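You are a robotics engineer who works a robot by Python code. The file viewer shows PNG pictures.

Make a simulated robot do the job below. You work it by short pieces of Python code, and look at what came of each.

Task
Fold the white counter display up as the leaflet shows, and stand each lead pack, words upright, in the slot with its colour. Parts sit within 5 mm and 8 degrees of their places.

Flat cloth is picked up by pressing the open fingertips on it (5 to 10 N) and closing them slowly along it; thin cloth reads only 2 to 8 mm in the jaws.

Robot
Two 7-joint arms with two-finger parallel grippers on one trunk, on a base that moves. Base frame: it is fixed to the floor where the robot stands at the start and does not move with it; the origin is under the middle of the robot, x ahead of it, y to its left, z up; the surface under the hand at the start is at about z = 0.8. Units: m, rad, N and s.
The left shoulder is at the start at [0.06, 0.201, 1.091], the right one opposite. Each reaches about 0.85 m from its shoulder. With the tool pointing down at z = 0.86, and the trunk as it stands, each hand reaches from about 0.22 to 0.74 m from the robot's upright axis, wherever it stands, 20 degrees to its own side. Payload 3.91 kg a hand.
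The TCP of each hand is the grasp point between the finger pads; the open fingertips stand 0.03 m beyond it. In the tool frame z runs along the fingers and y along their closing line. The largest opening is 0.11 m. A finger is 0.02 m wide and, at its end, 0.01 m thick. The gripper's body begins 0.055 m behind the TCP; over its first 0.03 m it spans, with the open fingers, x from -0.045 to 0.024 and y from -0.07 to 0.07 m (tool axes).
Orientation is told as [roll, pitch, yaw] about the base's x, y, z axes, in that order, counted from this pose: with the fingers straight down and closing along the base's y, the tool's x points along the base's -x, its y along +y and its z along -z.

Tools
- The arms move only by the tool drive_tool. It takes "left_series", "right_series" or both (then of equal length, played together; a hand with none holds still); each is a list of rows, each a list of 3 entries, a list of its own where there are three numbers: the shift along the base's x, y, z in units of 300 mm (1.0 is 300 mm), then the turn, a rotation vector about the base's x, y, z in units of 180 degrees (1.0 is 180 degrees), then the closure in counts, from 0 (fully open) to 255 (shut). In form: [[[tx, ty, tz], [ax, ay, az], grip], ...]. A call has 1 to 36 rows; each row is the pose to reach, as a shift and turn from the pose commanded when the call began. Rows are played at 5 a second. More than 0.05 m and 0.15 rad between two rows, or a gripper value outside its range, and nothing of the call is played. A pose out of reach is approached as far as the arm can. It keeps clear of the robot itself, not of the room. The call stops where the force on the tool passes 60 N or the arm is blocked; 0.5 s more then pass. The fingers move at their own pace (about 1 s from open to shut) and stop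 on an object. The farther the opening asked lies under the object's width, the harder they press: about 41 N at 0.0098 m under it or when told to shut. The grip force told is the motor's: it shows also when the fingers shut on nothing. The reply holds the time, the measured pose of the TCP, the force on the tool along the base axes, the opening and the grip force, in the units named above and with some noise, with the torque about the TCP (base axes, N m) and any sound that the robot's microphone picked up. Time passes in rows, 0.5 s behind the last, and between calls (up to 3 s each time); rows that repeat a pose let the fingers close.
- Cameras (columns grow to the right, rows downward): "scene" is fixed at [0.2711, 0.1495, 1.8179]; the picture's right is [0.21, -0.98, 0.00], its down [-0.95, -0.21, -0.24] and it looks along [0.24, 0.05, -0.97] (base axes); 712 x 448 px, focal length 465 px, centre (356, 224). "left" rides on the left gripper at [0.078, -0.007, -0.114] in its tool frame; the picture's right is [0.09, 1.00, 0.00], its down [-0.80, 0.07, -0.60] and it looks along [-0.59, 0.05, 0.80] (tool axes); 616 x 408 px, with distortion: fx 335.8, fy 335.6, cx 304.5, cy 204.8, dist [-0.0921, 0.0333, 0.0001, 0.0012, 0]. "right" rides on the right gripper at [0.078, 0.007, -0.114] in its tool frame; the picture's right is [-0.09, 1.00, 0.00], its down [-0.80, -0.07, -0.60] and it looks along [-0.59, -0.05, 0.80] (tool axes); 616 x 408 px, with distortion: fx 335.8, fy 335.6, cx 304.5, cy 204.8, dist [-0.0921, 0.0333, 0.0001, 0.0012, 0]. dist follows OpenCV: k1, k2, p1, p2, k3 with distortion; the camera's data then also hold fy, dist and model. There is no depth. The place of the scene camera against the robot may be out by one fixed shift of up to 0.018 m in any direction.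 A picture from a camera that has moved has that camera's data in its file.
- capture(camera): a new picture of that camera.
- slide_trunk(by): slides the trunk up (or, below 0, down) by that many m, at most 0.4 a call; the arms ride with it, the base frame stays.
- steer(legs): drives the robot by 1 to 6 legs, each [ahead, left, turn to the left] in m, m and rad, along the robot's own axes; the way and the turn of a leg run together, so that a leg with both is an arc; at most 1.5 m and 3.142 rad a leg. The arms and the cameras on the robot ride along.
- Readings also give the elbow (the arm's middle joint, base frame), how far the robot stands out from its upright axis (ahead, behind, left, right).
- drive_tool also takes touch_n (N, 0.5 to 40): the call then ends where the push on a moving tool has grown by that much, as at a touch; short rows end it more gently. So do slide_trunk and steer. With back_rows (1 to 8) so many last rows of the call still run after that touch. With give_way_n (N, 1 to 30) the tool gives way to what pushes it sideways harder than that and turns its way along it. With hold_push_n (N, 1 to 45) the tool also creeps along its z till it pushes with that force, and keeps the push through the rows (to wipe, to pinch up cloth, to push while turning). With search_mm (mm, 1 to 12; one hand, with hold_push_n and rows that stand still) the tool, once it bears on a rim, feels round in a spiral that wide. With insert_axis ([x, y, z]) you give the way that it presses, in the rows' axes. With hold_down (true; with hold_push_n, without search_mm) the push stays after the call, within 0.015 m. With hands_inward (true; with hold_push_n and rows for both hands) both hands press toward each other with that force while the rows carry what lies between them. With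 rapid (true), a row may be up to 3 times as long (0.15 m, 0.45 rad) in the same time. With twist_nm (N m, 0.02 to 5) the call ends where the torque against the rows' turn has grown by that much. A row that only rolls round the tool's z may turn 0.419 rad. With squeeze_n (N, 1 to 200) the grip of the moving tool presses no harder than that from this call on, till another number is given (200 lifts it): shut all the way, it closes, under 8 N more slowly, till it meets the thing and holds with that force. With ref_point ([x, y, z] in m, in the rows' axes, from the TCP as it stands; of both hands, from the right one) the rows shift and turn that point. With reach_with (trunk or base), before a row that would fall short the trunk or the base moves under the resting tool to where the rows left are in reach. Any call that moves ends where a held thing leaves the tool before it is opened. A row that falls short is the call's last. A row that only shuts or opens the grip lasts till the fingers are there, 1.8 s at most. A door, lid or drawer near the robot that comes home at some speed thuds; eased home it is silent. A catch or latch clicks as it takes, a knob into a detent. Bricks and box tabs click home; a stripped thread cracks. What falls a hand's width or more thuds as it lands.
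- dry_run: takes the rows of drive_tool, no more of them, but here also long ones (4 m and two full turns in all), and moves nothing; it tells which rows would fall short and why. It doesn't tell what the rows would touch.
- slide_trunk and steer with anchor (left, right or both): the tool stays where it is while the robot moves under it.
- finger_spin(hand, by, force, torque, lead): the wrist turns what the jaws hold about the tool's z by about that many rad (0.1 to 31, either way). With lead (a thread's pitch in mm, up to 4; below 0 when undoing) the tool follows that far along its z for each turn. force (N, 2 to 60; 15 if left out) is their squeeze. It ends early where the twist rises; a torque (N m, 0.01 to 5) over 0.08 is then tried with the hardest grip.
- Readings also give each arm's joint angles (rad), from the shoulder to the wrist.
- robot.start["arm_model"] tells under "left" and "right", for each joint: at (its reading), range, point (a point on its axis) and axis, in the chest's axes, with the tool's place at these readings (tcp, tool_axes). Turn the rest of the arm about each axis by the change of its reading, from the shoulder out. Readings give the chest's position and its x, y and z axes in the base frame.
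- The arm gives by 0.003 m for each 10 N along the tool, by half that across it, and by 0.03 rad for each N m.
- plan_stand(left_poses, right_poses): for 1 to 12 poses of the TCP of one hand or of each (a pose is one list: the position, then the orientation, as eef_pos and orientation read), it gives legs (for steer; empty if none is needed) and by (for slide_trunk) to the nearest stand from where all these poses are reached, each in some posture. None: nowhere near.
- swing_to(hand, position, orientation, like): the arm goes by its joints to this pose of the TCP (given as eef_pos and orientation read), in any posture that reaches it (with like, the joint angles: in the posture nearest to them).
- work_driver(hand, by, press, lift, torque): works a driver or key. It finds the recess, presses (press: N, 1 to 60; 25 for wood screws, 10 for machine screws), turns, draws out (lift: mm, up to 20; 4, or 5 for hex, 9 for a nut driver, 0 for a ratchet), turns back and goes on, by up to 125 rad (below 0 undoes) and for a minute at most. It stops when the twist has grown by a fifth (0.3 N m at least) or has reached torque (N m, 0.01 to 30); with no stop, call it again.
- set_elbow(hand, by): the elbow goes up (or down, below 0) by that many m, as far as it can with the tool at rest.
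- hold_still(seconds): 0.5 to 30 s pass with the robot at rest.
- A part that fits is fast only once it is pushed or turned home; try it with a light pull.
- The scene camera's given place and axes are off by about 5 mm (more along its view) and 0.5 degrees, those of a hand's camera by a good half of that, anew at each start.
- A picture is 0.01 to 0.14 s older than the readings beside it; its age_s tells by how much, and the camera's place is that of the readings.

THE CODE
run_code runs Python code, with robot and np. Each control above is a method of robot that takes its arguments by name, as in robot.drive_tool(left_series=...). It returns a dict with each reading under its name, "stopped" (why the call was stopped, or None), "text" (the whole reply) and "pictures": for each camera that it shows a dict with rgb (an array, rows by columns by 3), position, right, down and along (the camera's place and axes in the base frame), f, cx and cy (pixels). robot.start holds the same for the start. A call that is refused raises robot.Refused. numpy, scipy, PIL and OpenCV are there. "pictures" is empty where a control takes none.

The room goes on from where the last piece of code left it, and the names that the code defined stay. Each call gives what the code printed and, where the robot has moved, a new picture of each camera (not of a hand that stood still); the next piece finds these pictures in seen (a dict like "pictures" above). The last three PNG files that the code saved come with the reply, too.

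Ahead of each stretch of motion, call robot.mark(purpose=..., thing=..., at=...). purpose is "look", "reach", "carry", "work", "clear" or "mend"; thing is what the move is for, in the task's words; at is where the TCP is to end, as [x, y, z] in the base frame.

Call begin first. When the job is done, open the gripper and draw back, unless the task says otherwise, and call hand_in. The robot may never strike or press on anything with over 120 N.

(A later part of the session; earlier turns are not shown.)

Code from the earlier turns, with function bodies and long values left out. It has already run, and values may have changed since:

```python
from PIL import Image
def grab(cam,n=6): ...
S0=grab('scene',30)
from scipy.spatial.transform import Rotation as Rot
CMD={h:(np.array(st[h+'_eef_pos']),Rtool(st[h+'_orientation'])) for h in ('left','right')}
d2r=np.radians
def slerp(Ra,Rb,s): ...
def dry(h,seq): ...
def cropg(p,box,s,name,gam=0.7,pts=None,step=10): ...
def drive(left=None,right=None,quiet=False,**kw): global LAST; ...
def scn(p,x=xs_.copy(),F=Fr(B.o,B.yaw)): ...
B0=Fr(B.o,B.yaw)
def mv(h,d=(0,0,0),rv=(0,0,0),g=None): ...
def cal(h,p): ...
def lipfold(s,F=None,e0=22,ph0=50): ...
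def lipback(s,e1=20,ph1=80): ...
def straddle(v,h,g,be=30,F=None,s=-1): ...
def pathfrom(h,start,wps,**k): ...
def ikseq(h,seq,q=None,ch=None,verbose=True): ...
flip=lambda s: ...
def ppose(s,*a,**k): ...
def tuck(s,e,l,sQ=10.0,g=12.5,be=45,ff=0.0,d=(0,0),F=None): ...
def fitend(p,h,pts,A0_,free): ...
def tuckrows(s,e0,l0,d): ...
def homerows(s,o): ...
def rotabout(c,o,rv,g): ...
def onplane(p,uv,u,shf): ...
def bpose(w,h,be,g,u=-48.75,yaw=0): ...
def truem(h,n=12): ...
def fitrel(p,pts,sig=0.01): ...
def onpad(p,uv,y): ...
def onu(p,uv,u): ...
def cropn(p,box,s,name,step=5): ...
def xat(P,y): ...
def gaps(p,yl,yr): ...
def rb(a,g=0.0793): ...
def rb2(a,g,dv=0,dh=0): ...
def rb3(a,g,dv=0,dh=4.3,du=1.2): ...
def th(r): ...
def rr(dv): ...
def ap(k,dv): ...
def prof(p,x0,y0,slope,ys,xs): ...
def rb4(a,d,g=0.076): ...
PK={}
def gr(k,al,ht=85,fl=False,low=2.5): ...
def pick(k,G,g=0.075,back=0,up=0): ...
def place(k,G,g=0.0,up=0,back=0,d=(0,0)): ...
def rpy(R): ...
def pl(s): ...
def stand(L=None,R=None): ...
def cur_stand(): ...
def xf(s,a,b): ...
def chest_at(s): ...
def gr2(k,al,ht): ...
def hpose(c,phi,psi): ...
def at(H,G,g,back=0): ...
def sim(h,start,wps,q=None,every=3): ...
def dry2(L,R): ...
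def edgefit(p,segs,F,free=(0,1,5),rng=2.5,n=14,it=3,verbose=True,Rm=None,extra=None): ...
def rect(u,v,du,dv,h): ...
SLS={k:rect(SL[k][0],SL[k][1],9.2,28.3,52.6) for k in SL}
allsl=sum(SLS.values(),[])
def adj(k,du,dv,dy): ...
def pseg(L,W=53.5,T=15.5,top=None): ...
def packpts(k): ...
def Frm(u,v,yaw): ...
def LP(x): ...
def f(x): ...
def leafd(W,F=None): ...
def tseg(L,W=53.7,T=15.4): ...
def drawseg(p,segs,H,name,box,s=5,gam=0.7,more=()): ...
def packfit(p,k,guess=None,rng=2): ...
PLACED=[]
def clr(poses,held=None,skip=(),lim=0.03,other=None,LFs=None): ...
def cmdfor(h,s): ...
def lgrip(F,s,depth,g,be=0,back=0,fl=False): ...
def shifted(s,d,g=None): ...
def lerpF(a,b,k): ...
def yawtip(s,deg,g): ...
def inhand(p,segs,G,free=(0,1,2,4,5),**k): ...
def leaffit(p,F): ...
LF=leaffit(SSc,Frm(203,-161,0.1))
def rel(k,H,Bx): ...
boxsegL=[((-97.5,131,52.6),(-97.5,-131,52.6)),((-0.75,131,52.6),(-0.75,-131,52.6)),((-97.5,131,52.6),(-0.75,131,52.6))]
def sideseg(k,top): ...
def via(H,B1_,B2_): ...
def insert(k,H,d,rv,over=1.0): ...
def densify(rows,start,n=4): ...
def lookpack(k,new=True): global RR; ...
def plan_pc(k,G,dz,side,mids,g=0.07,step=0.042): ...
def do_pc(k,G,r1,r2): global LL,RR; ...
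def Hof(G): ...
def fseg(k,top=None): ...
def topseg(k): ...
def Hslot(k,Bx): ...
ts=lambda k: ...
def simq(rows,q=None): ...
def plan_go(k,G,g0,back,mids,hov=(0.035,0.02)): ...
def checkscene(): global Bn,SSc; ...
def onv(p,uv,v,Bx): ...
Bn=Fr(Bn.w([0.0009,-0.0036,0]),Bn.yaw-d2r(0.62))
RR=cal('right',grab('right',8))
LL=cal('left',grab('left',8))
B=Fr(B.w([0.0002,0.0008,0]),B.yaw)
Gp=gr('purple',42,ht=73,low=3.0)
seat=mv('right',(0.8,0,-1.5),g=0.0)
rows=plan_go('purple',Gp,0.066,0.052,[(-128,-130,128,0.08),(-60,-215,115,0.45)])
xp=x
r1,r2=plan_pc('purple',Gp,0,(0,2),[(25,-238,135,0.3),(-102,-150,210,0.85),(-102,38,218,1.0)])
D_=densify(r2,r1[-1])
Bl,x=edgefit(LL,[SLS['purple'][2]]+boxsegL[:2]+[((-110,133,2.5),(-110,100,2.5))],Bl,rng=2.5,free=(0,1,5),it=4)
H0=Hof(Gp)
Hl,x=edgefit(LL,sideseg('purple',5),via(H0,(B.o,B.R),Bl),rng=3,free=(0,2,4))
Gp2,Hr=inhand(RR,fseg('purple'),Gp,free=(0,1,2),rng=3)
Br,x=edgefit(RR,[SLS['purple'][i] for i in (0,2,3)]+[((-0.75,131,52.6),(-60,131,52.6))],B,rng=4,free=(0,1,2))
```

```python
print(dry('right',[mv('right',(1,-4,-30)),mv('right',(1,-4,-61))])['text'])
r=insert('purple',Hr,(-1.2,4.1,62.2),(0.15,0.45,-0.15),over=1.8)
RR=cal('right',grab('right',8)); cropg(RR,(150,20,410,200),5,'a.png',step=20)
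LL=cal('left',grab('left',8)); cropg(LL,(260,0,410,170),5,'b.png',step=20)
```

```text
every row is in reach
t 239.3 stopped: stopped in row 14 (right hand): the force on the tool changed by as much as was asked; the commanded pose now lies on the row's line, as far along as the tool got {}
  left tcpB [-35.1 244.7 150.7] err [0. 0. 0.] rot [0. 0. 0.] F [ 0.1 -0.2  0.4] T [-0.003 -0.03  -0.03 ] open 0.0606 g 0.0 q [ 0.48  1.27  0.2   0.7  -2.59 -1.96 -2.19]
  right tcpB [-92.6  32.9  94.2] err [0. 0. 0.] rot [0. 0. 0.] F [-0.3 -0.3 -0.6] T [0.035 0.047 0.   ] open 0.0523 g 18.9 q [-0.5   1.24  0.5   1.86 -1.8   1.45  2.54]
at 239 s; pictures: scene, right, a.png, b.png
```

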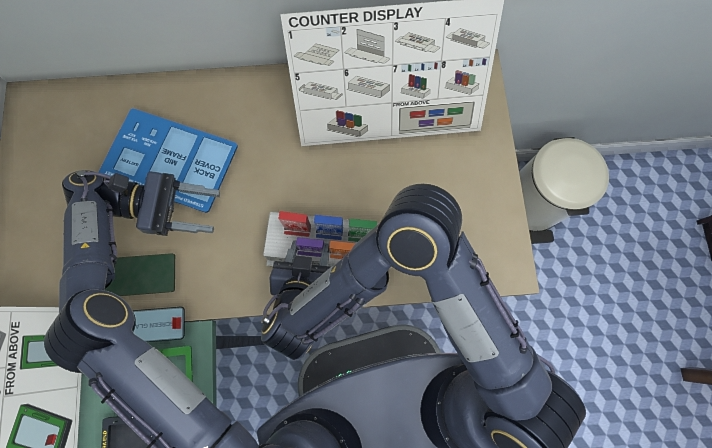

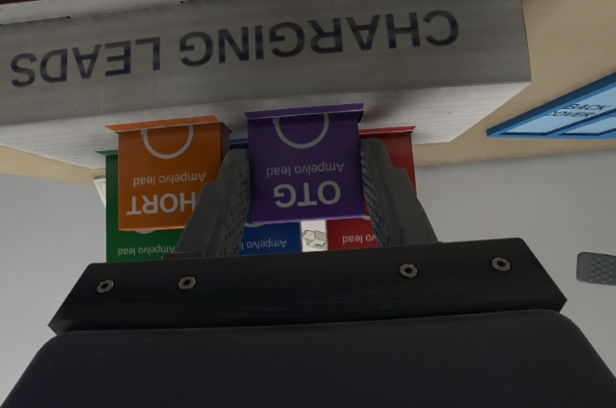

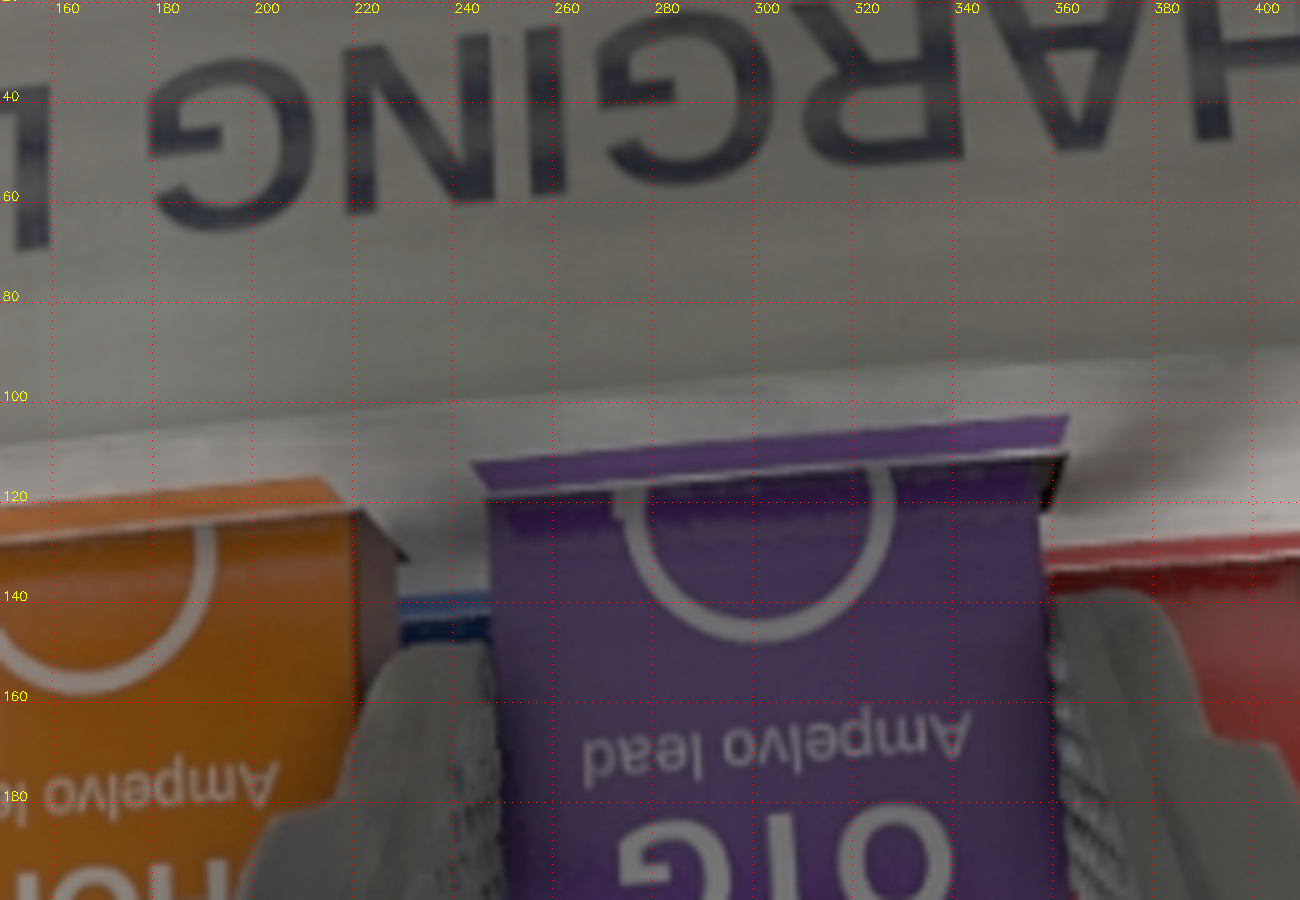

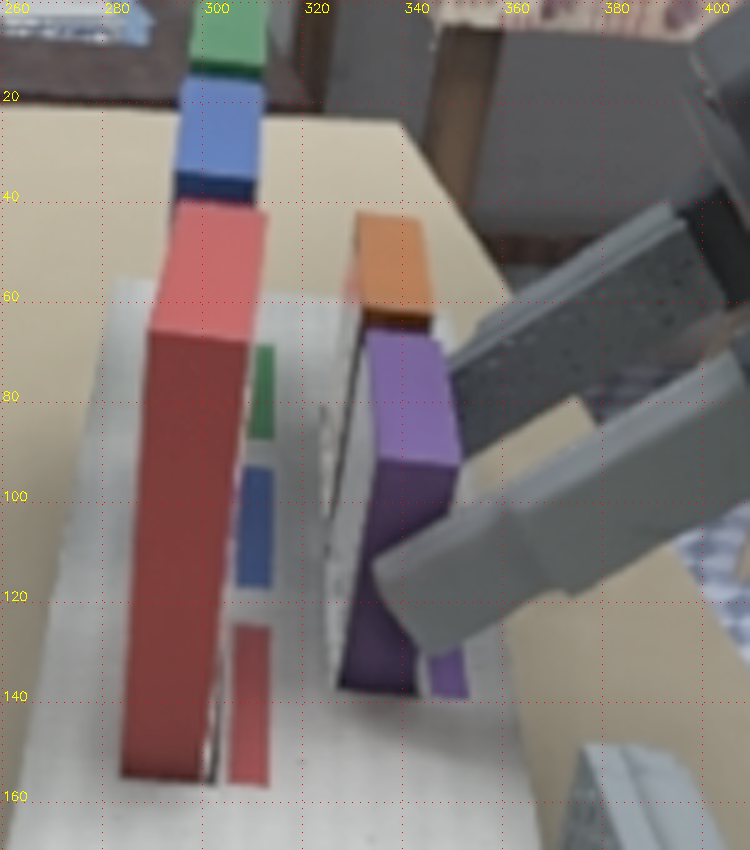

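```python
PLACED.append('purple')
cr=CMD['right']; d1=B.R@np.array([0,0.001,0]); bk=lambda d,g=0.0568:(cr[0]+d1-d*cr[1][:,2],cr[1],g)
fin=(B.w([-0.10,-0.235,0.19]),Rot.from_rotvec(B.R@d2r(np.array([0,18.,0]))).as_matrix()@cr[1],0.109)
rows=[(cr[0],cr[1],0.0568),bk(0.004),bk(0.012),bk(0.024)]+pathfrom('right',bk(0.024),[bk(0.06),(B.w([-0.135,-0.05,0.17]),slerp(cr[1],fin[1],0.3),0.08),fin],step=0.042,rad=0.02)
D_=densify(rows,rows[0]); clr(D_); clr(D_[20:])
t_=dry('right',rows)['text']; print(t_)
```

```text
clr(56): {'fing/box': (13.6, 0), 'fing/purple': (0.2, 0), 'fing/red': (27.9, 0), 'fing/orange': (1.9, 0), 'fing/blue': (27.7, 0)}
clr(36): {'fing/purple': (23.8, 0), 'fing/orange': (23.7, 0)}
every row is in reach
at 239 s; pictures: scene
```

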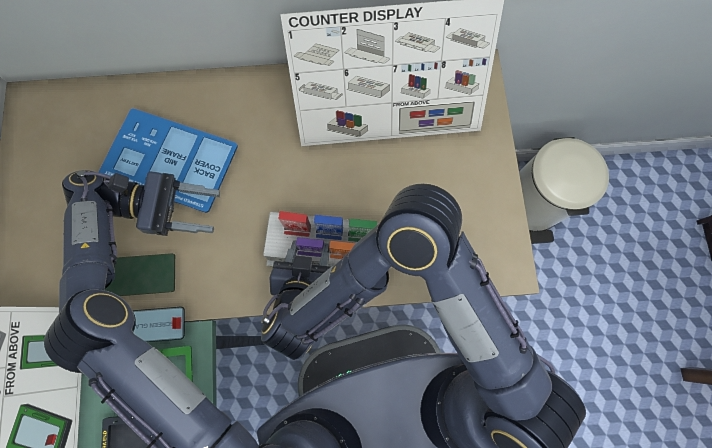

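```python
robot.mark(purpose='clear',thing='purple lead pack',at=list(map(float,fin[0])))
r=drive(right=rows)
SSc=scn(grab('scene',14)); RR=cal('right',grab('right',8)); LL=cal('left',grab('left',8))
S=[((-110,-131,2.5),(-110,131,2.5)),((-0.75,105,52),(-0.75,131,52)),((-0.75,-105,52),(-0.75,-131,52)),((-97,131.5,52),(-1,131.5,52)),((-97,-131.5,52),(-1,-131.5,52))]
Bx,x=edgefit(SSc,S,Bn,rng=1.6); more=[]
for k in PLACED:
    Hb,_=edgefit(SSc,ts(k),Hslot(k,Bx),rng=1.5,free=(1,2,3),verbose=False); rel(k,Hb,Bx); more.append((topseg(k),Hb))
cropg(SSc,(250,200,405,285),9,'a.png',gam=1,step=200)
leaffit(SSc,LF); print('display from start',((Bx[0]-B0.o)*1000).round(1),np.degrees(Bn.yaw-B0.yaw).round(1))
cropg(RR,(300,0,616,260),4,'b.png',gam=0.75,step=1000); cropg(LL,(230,0,400,245),5,'c.png',gam=0.8,step=1000)
```

```text
t 243.0 stopped: None {}
  left tcpB [-35.  244.2 150.8] err [ 0.1 -0.5  0.2] rot [0. 0. 0.] F [-0.6 -0.1 -0.7] T [-0.013 -0.029  0.01 ] open 0.0606 g 0.0 q [ 0.48  1.28  0.2   0.7  -2.59 -1.96 -2.19]
  right tcpB [-100.2 -236.   189.8] err [-0.2 -1.  -0.2] rot [ 0.006  0.001 -0.003] F [ 0.2 -0.2  0.3] T [-0.009  0.011  0.01 ] open 0.1069 g 0.1 q [ 0.32  0.18  0.85  2.58 -1.41  0.84  2.01]
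fit [-0.35 -0.35 -0.15] n 68 / 70 med res 0.1
    blue foot vs slot (u,v) and height [ 0.94 -1.56  2.5 ] tilt about u,v,h [ 0.   0.  -0.8]
    green foot vs slot (u,v) and height [ 0.94 -0.98  2.5 ] tilt about u,v,h [0.   0.   1.46]
    red foot vs slot (u,v) and height [ 0.22 -0.6   2.5 ] tilt about u,v,h [ 0.   0.  -1.6]
    orange foot vs slot (u,v) and height [ 0.58 -0.75  2.5 ] tilt about u,v,h [0.  0.  2.6]
    purple foot vs slot (u,v) and height [ 3.63 -1.35  2.5 ] tilt about u,v,h [ 0.    0.   -1.15]
fit [ 0.17  0.24 -0.12] n 51 / 56 med res 0.15
leaflet [ 203.3 -161.4    0. ] -0.2 centre off [ 7.7 10.5  0. ] turn 0.7
display from start [13.9 -4.   0. ] -11.1
at 243 s; pictures: scene, right, a.png, b.png, c.png
```

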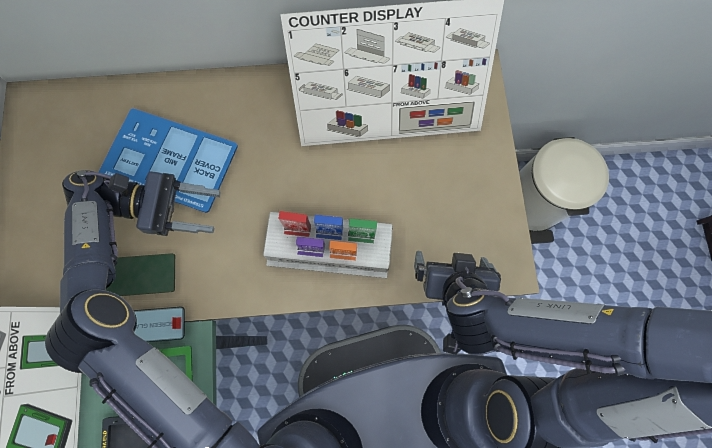

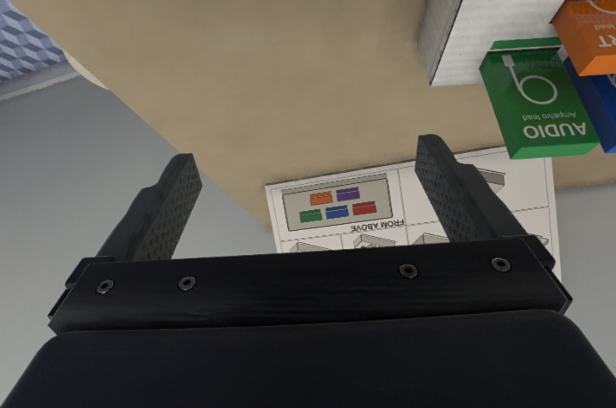

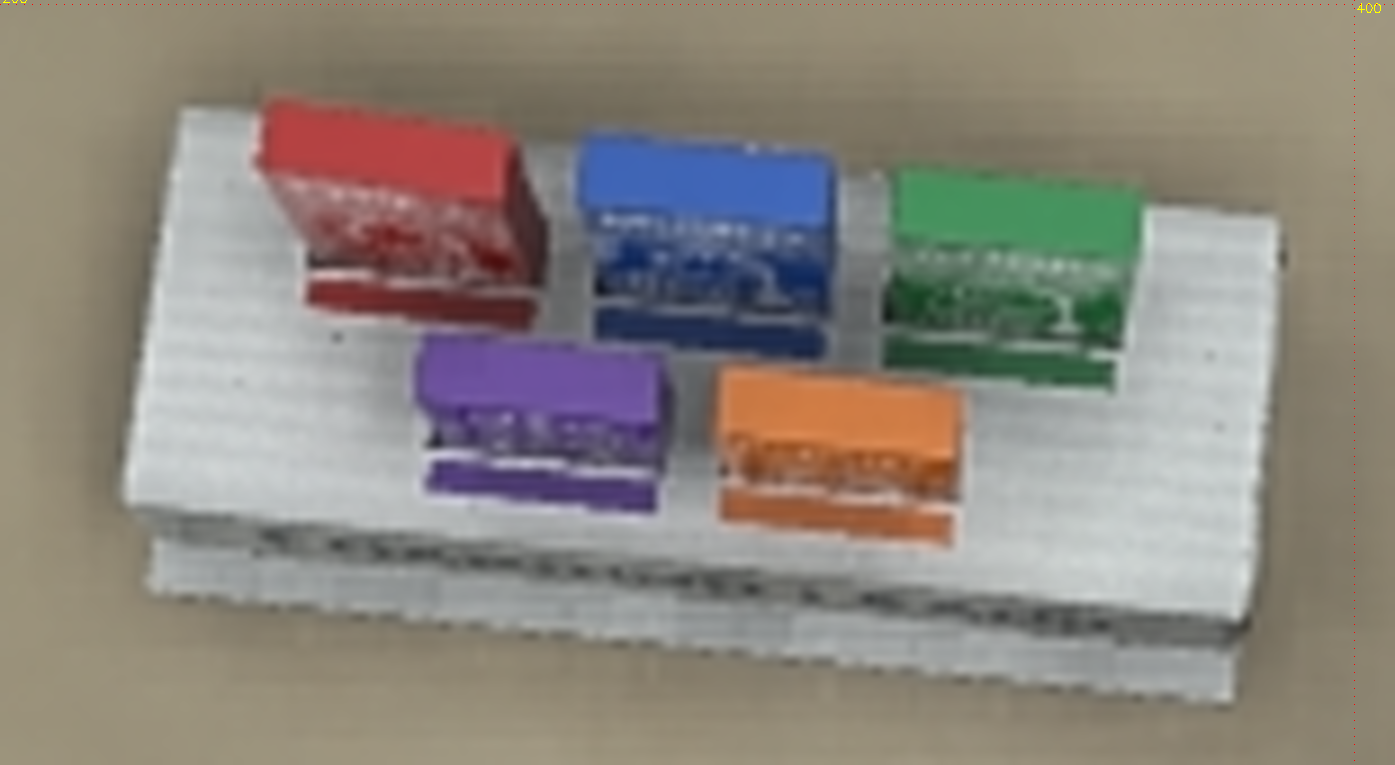

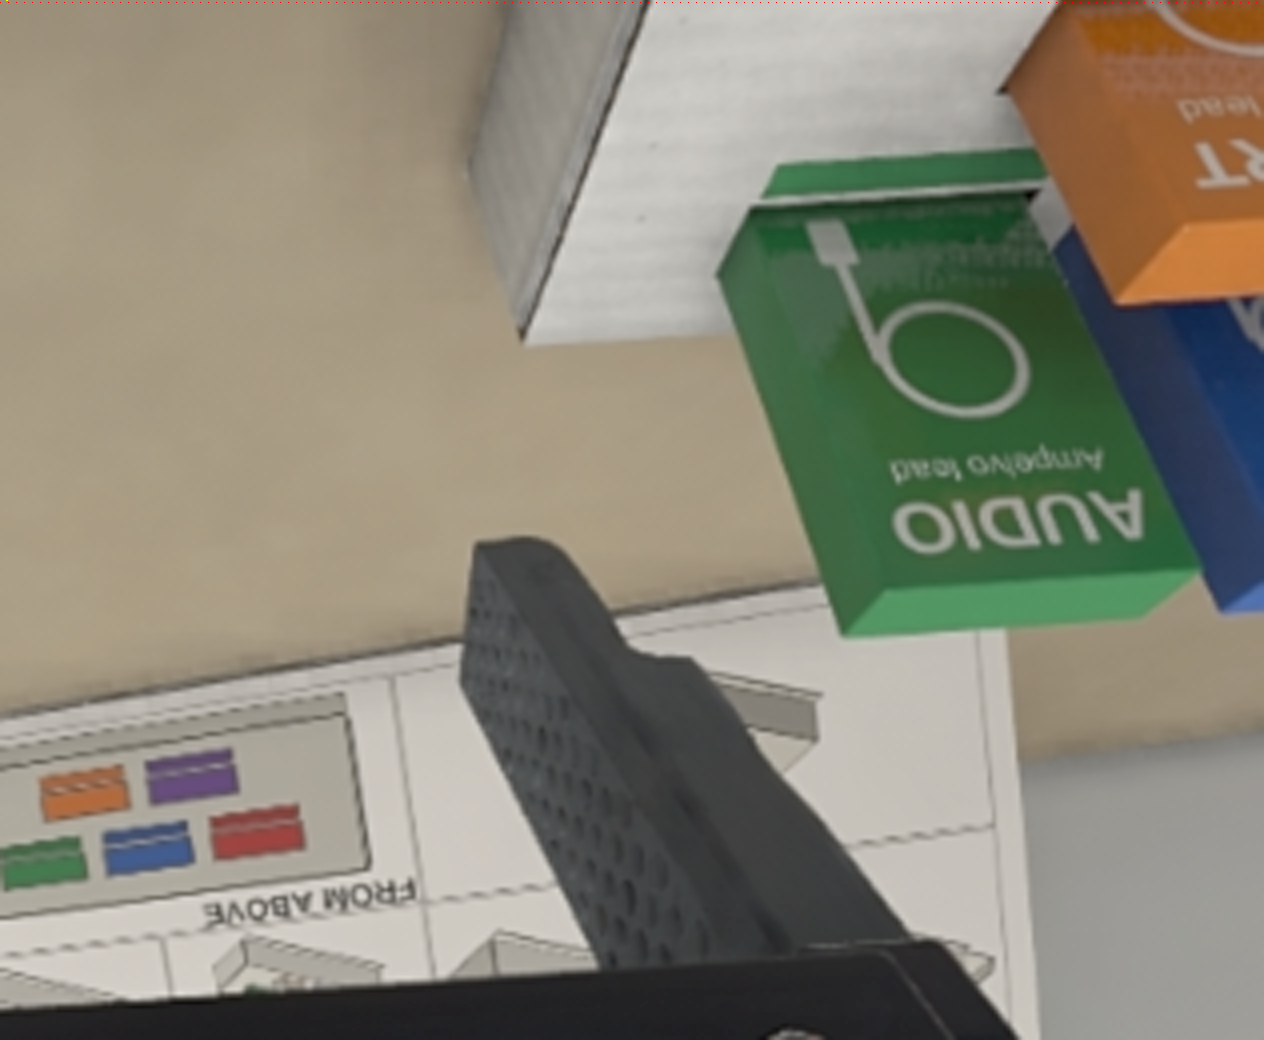

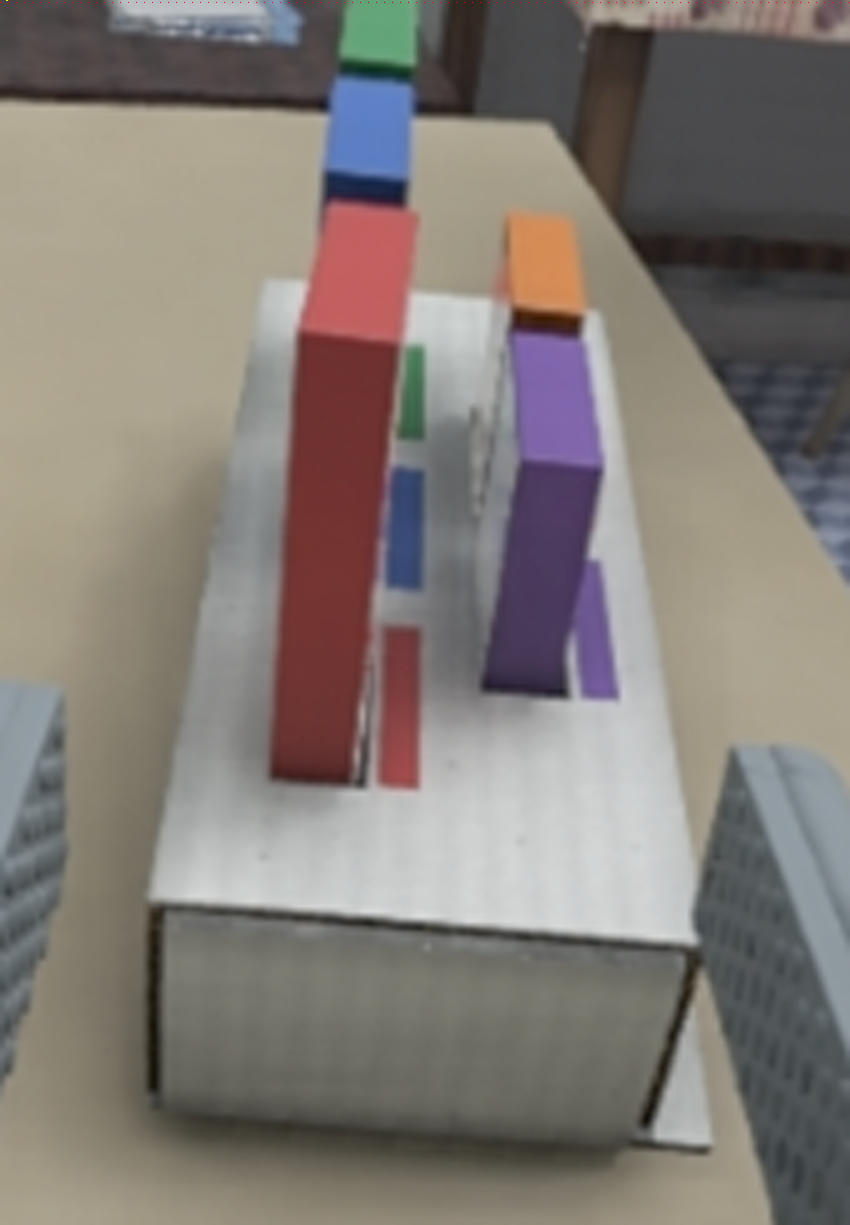

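```python
Bl,x=edgefit(LL,boxsegL[:2]+[((-110,133,2.5),(-110,100,2.5)),((-97.5,131,52.6),(-0.75,131,52.6))],Bl,rng=2.2,free=(0,1,5),it=4)
for k in ('purple','red'):
    a=PK[k][1]*500; S=[((55-a,26.85,7.7),(a,26.85,7.7)),((55-a,26.85,-7.7),(a,26.85,-7.7)),((a,26.85,-7.7),(a,26.85,7.7))]
    Hb,_=edgefit(LL,S,Hslot(k,Bl),rng=2.5,free=(0,2,4)); rel(k,Hb,Bl)
def endseg(s,e):
    a=d2r(e-90); P=lambda u,h:(u,s*(132.5+1.25*np.cos(a)-h*np.sin(a)),1.3+h*np.cos(a)); return [(P(-93.75,0),P(-93.75,46.5)),(P(-4.25,0),P(-4.25,46.5)),(P(-93.75,46.5),P(-4.25,46.5))]
Br,x=edgefit(RR,[((-0.75,-131,52.6),(-75,-131,52.6)),((-0.75,-131,52.6),(-0.75,-95,52.6)),SLS['green'][3]],B,rng=4,free=(0,1,5))
drawseg(RR,endseg(-1,90),Br,'a.png',(405,0,485,100),s=9)
drawseg(LL,endseg(1,90),Bl,'b.png',(250,170,380,240),s=9)
Image.fromarray(np.hstack([S0['rgb'],SSc['rgb']])).save('c.png')
```

```text
fit [ 0.42  1.07 -0.18] n 56 / 56 med res 0.11
fit [ 0.01 -1.55 -0.27] n 28 / 42 med res 0.2
    purple foot vs slot (u,v) and height [1.78 0.   2.52] tilt about u,v,h [ 0.   -0.27 -0.  ]
fit [ 0.04 -1.57 -0.02] n 28 / 42 med res 0.19
    red foot vs slot (u,v) and height [1.59 0.   2.54] tilt about u,v,h [ 0.   -0.02 -0.  ]
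fit [-1.45 -0.05 -1.6 ] n 42 / 42 med res 0.28
at 243 s; pictures: a.png, b.png, c.png
```

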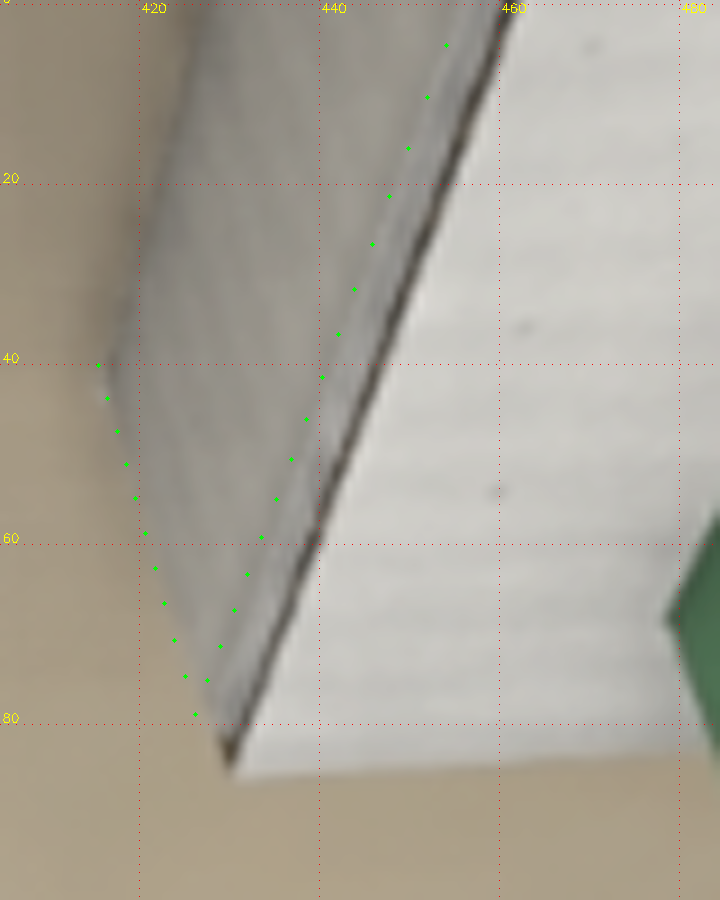

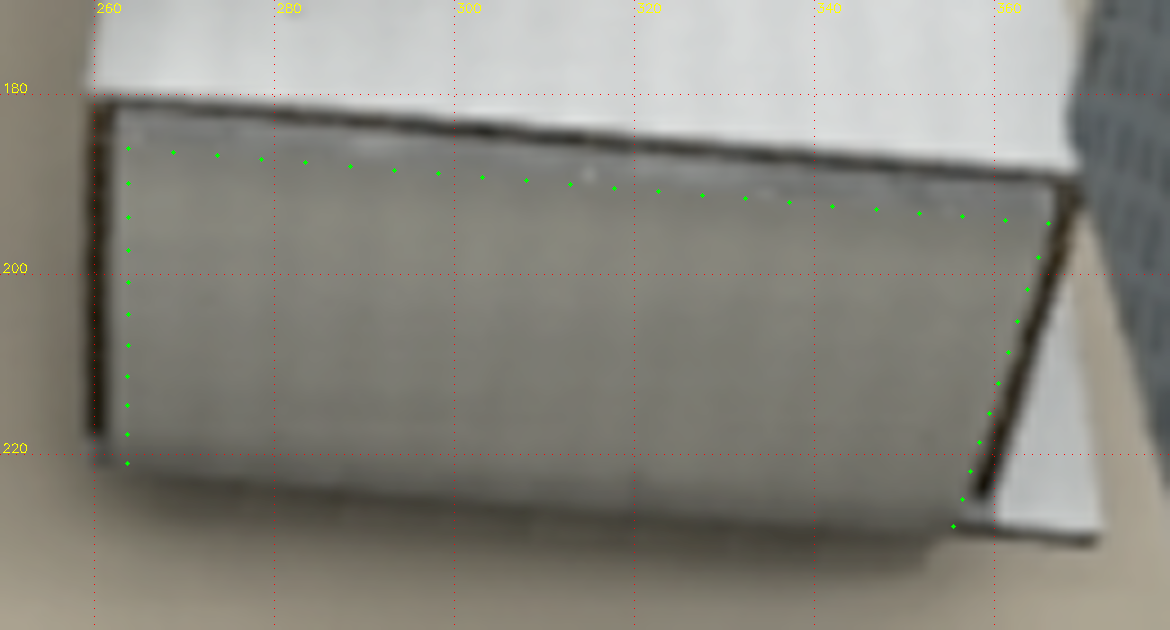

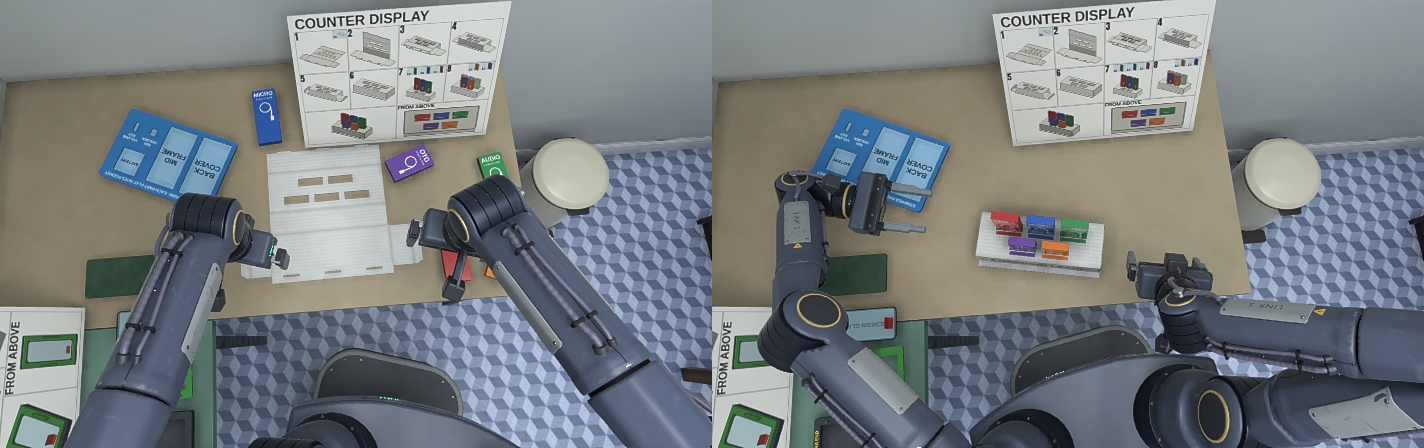

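Request:
hand_in()

```text
Handed in.
```

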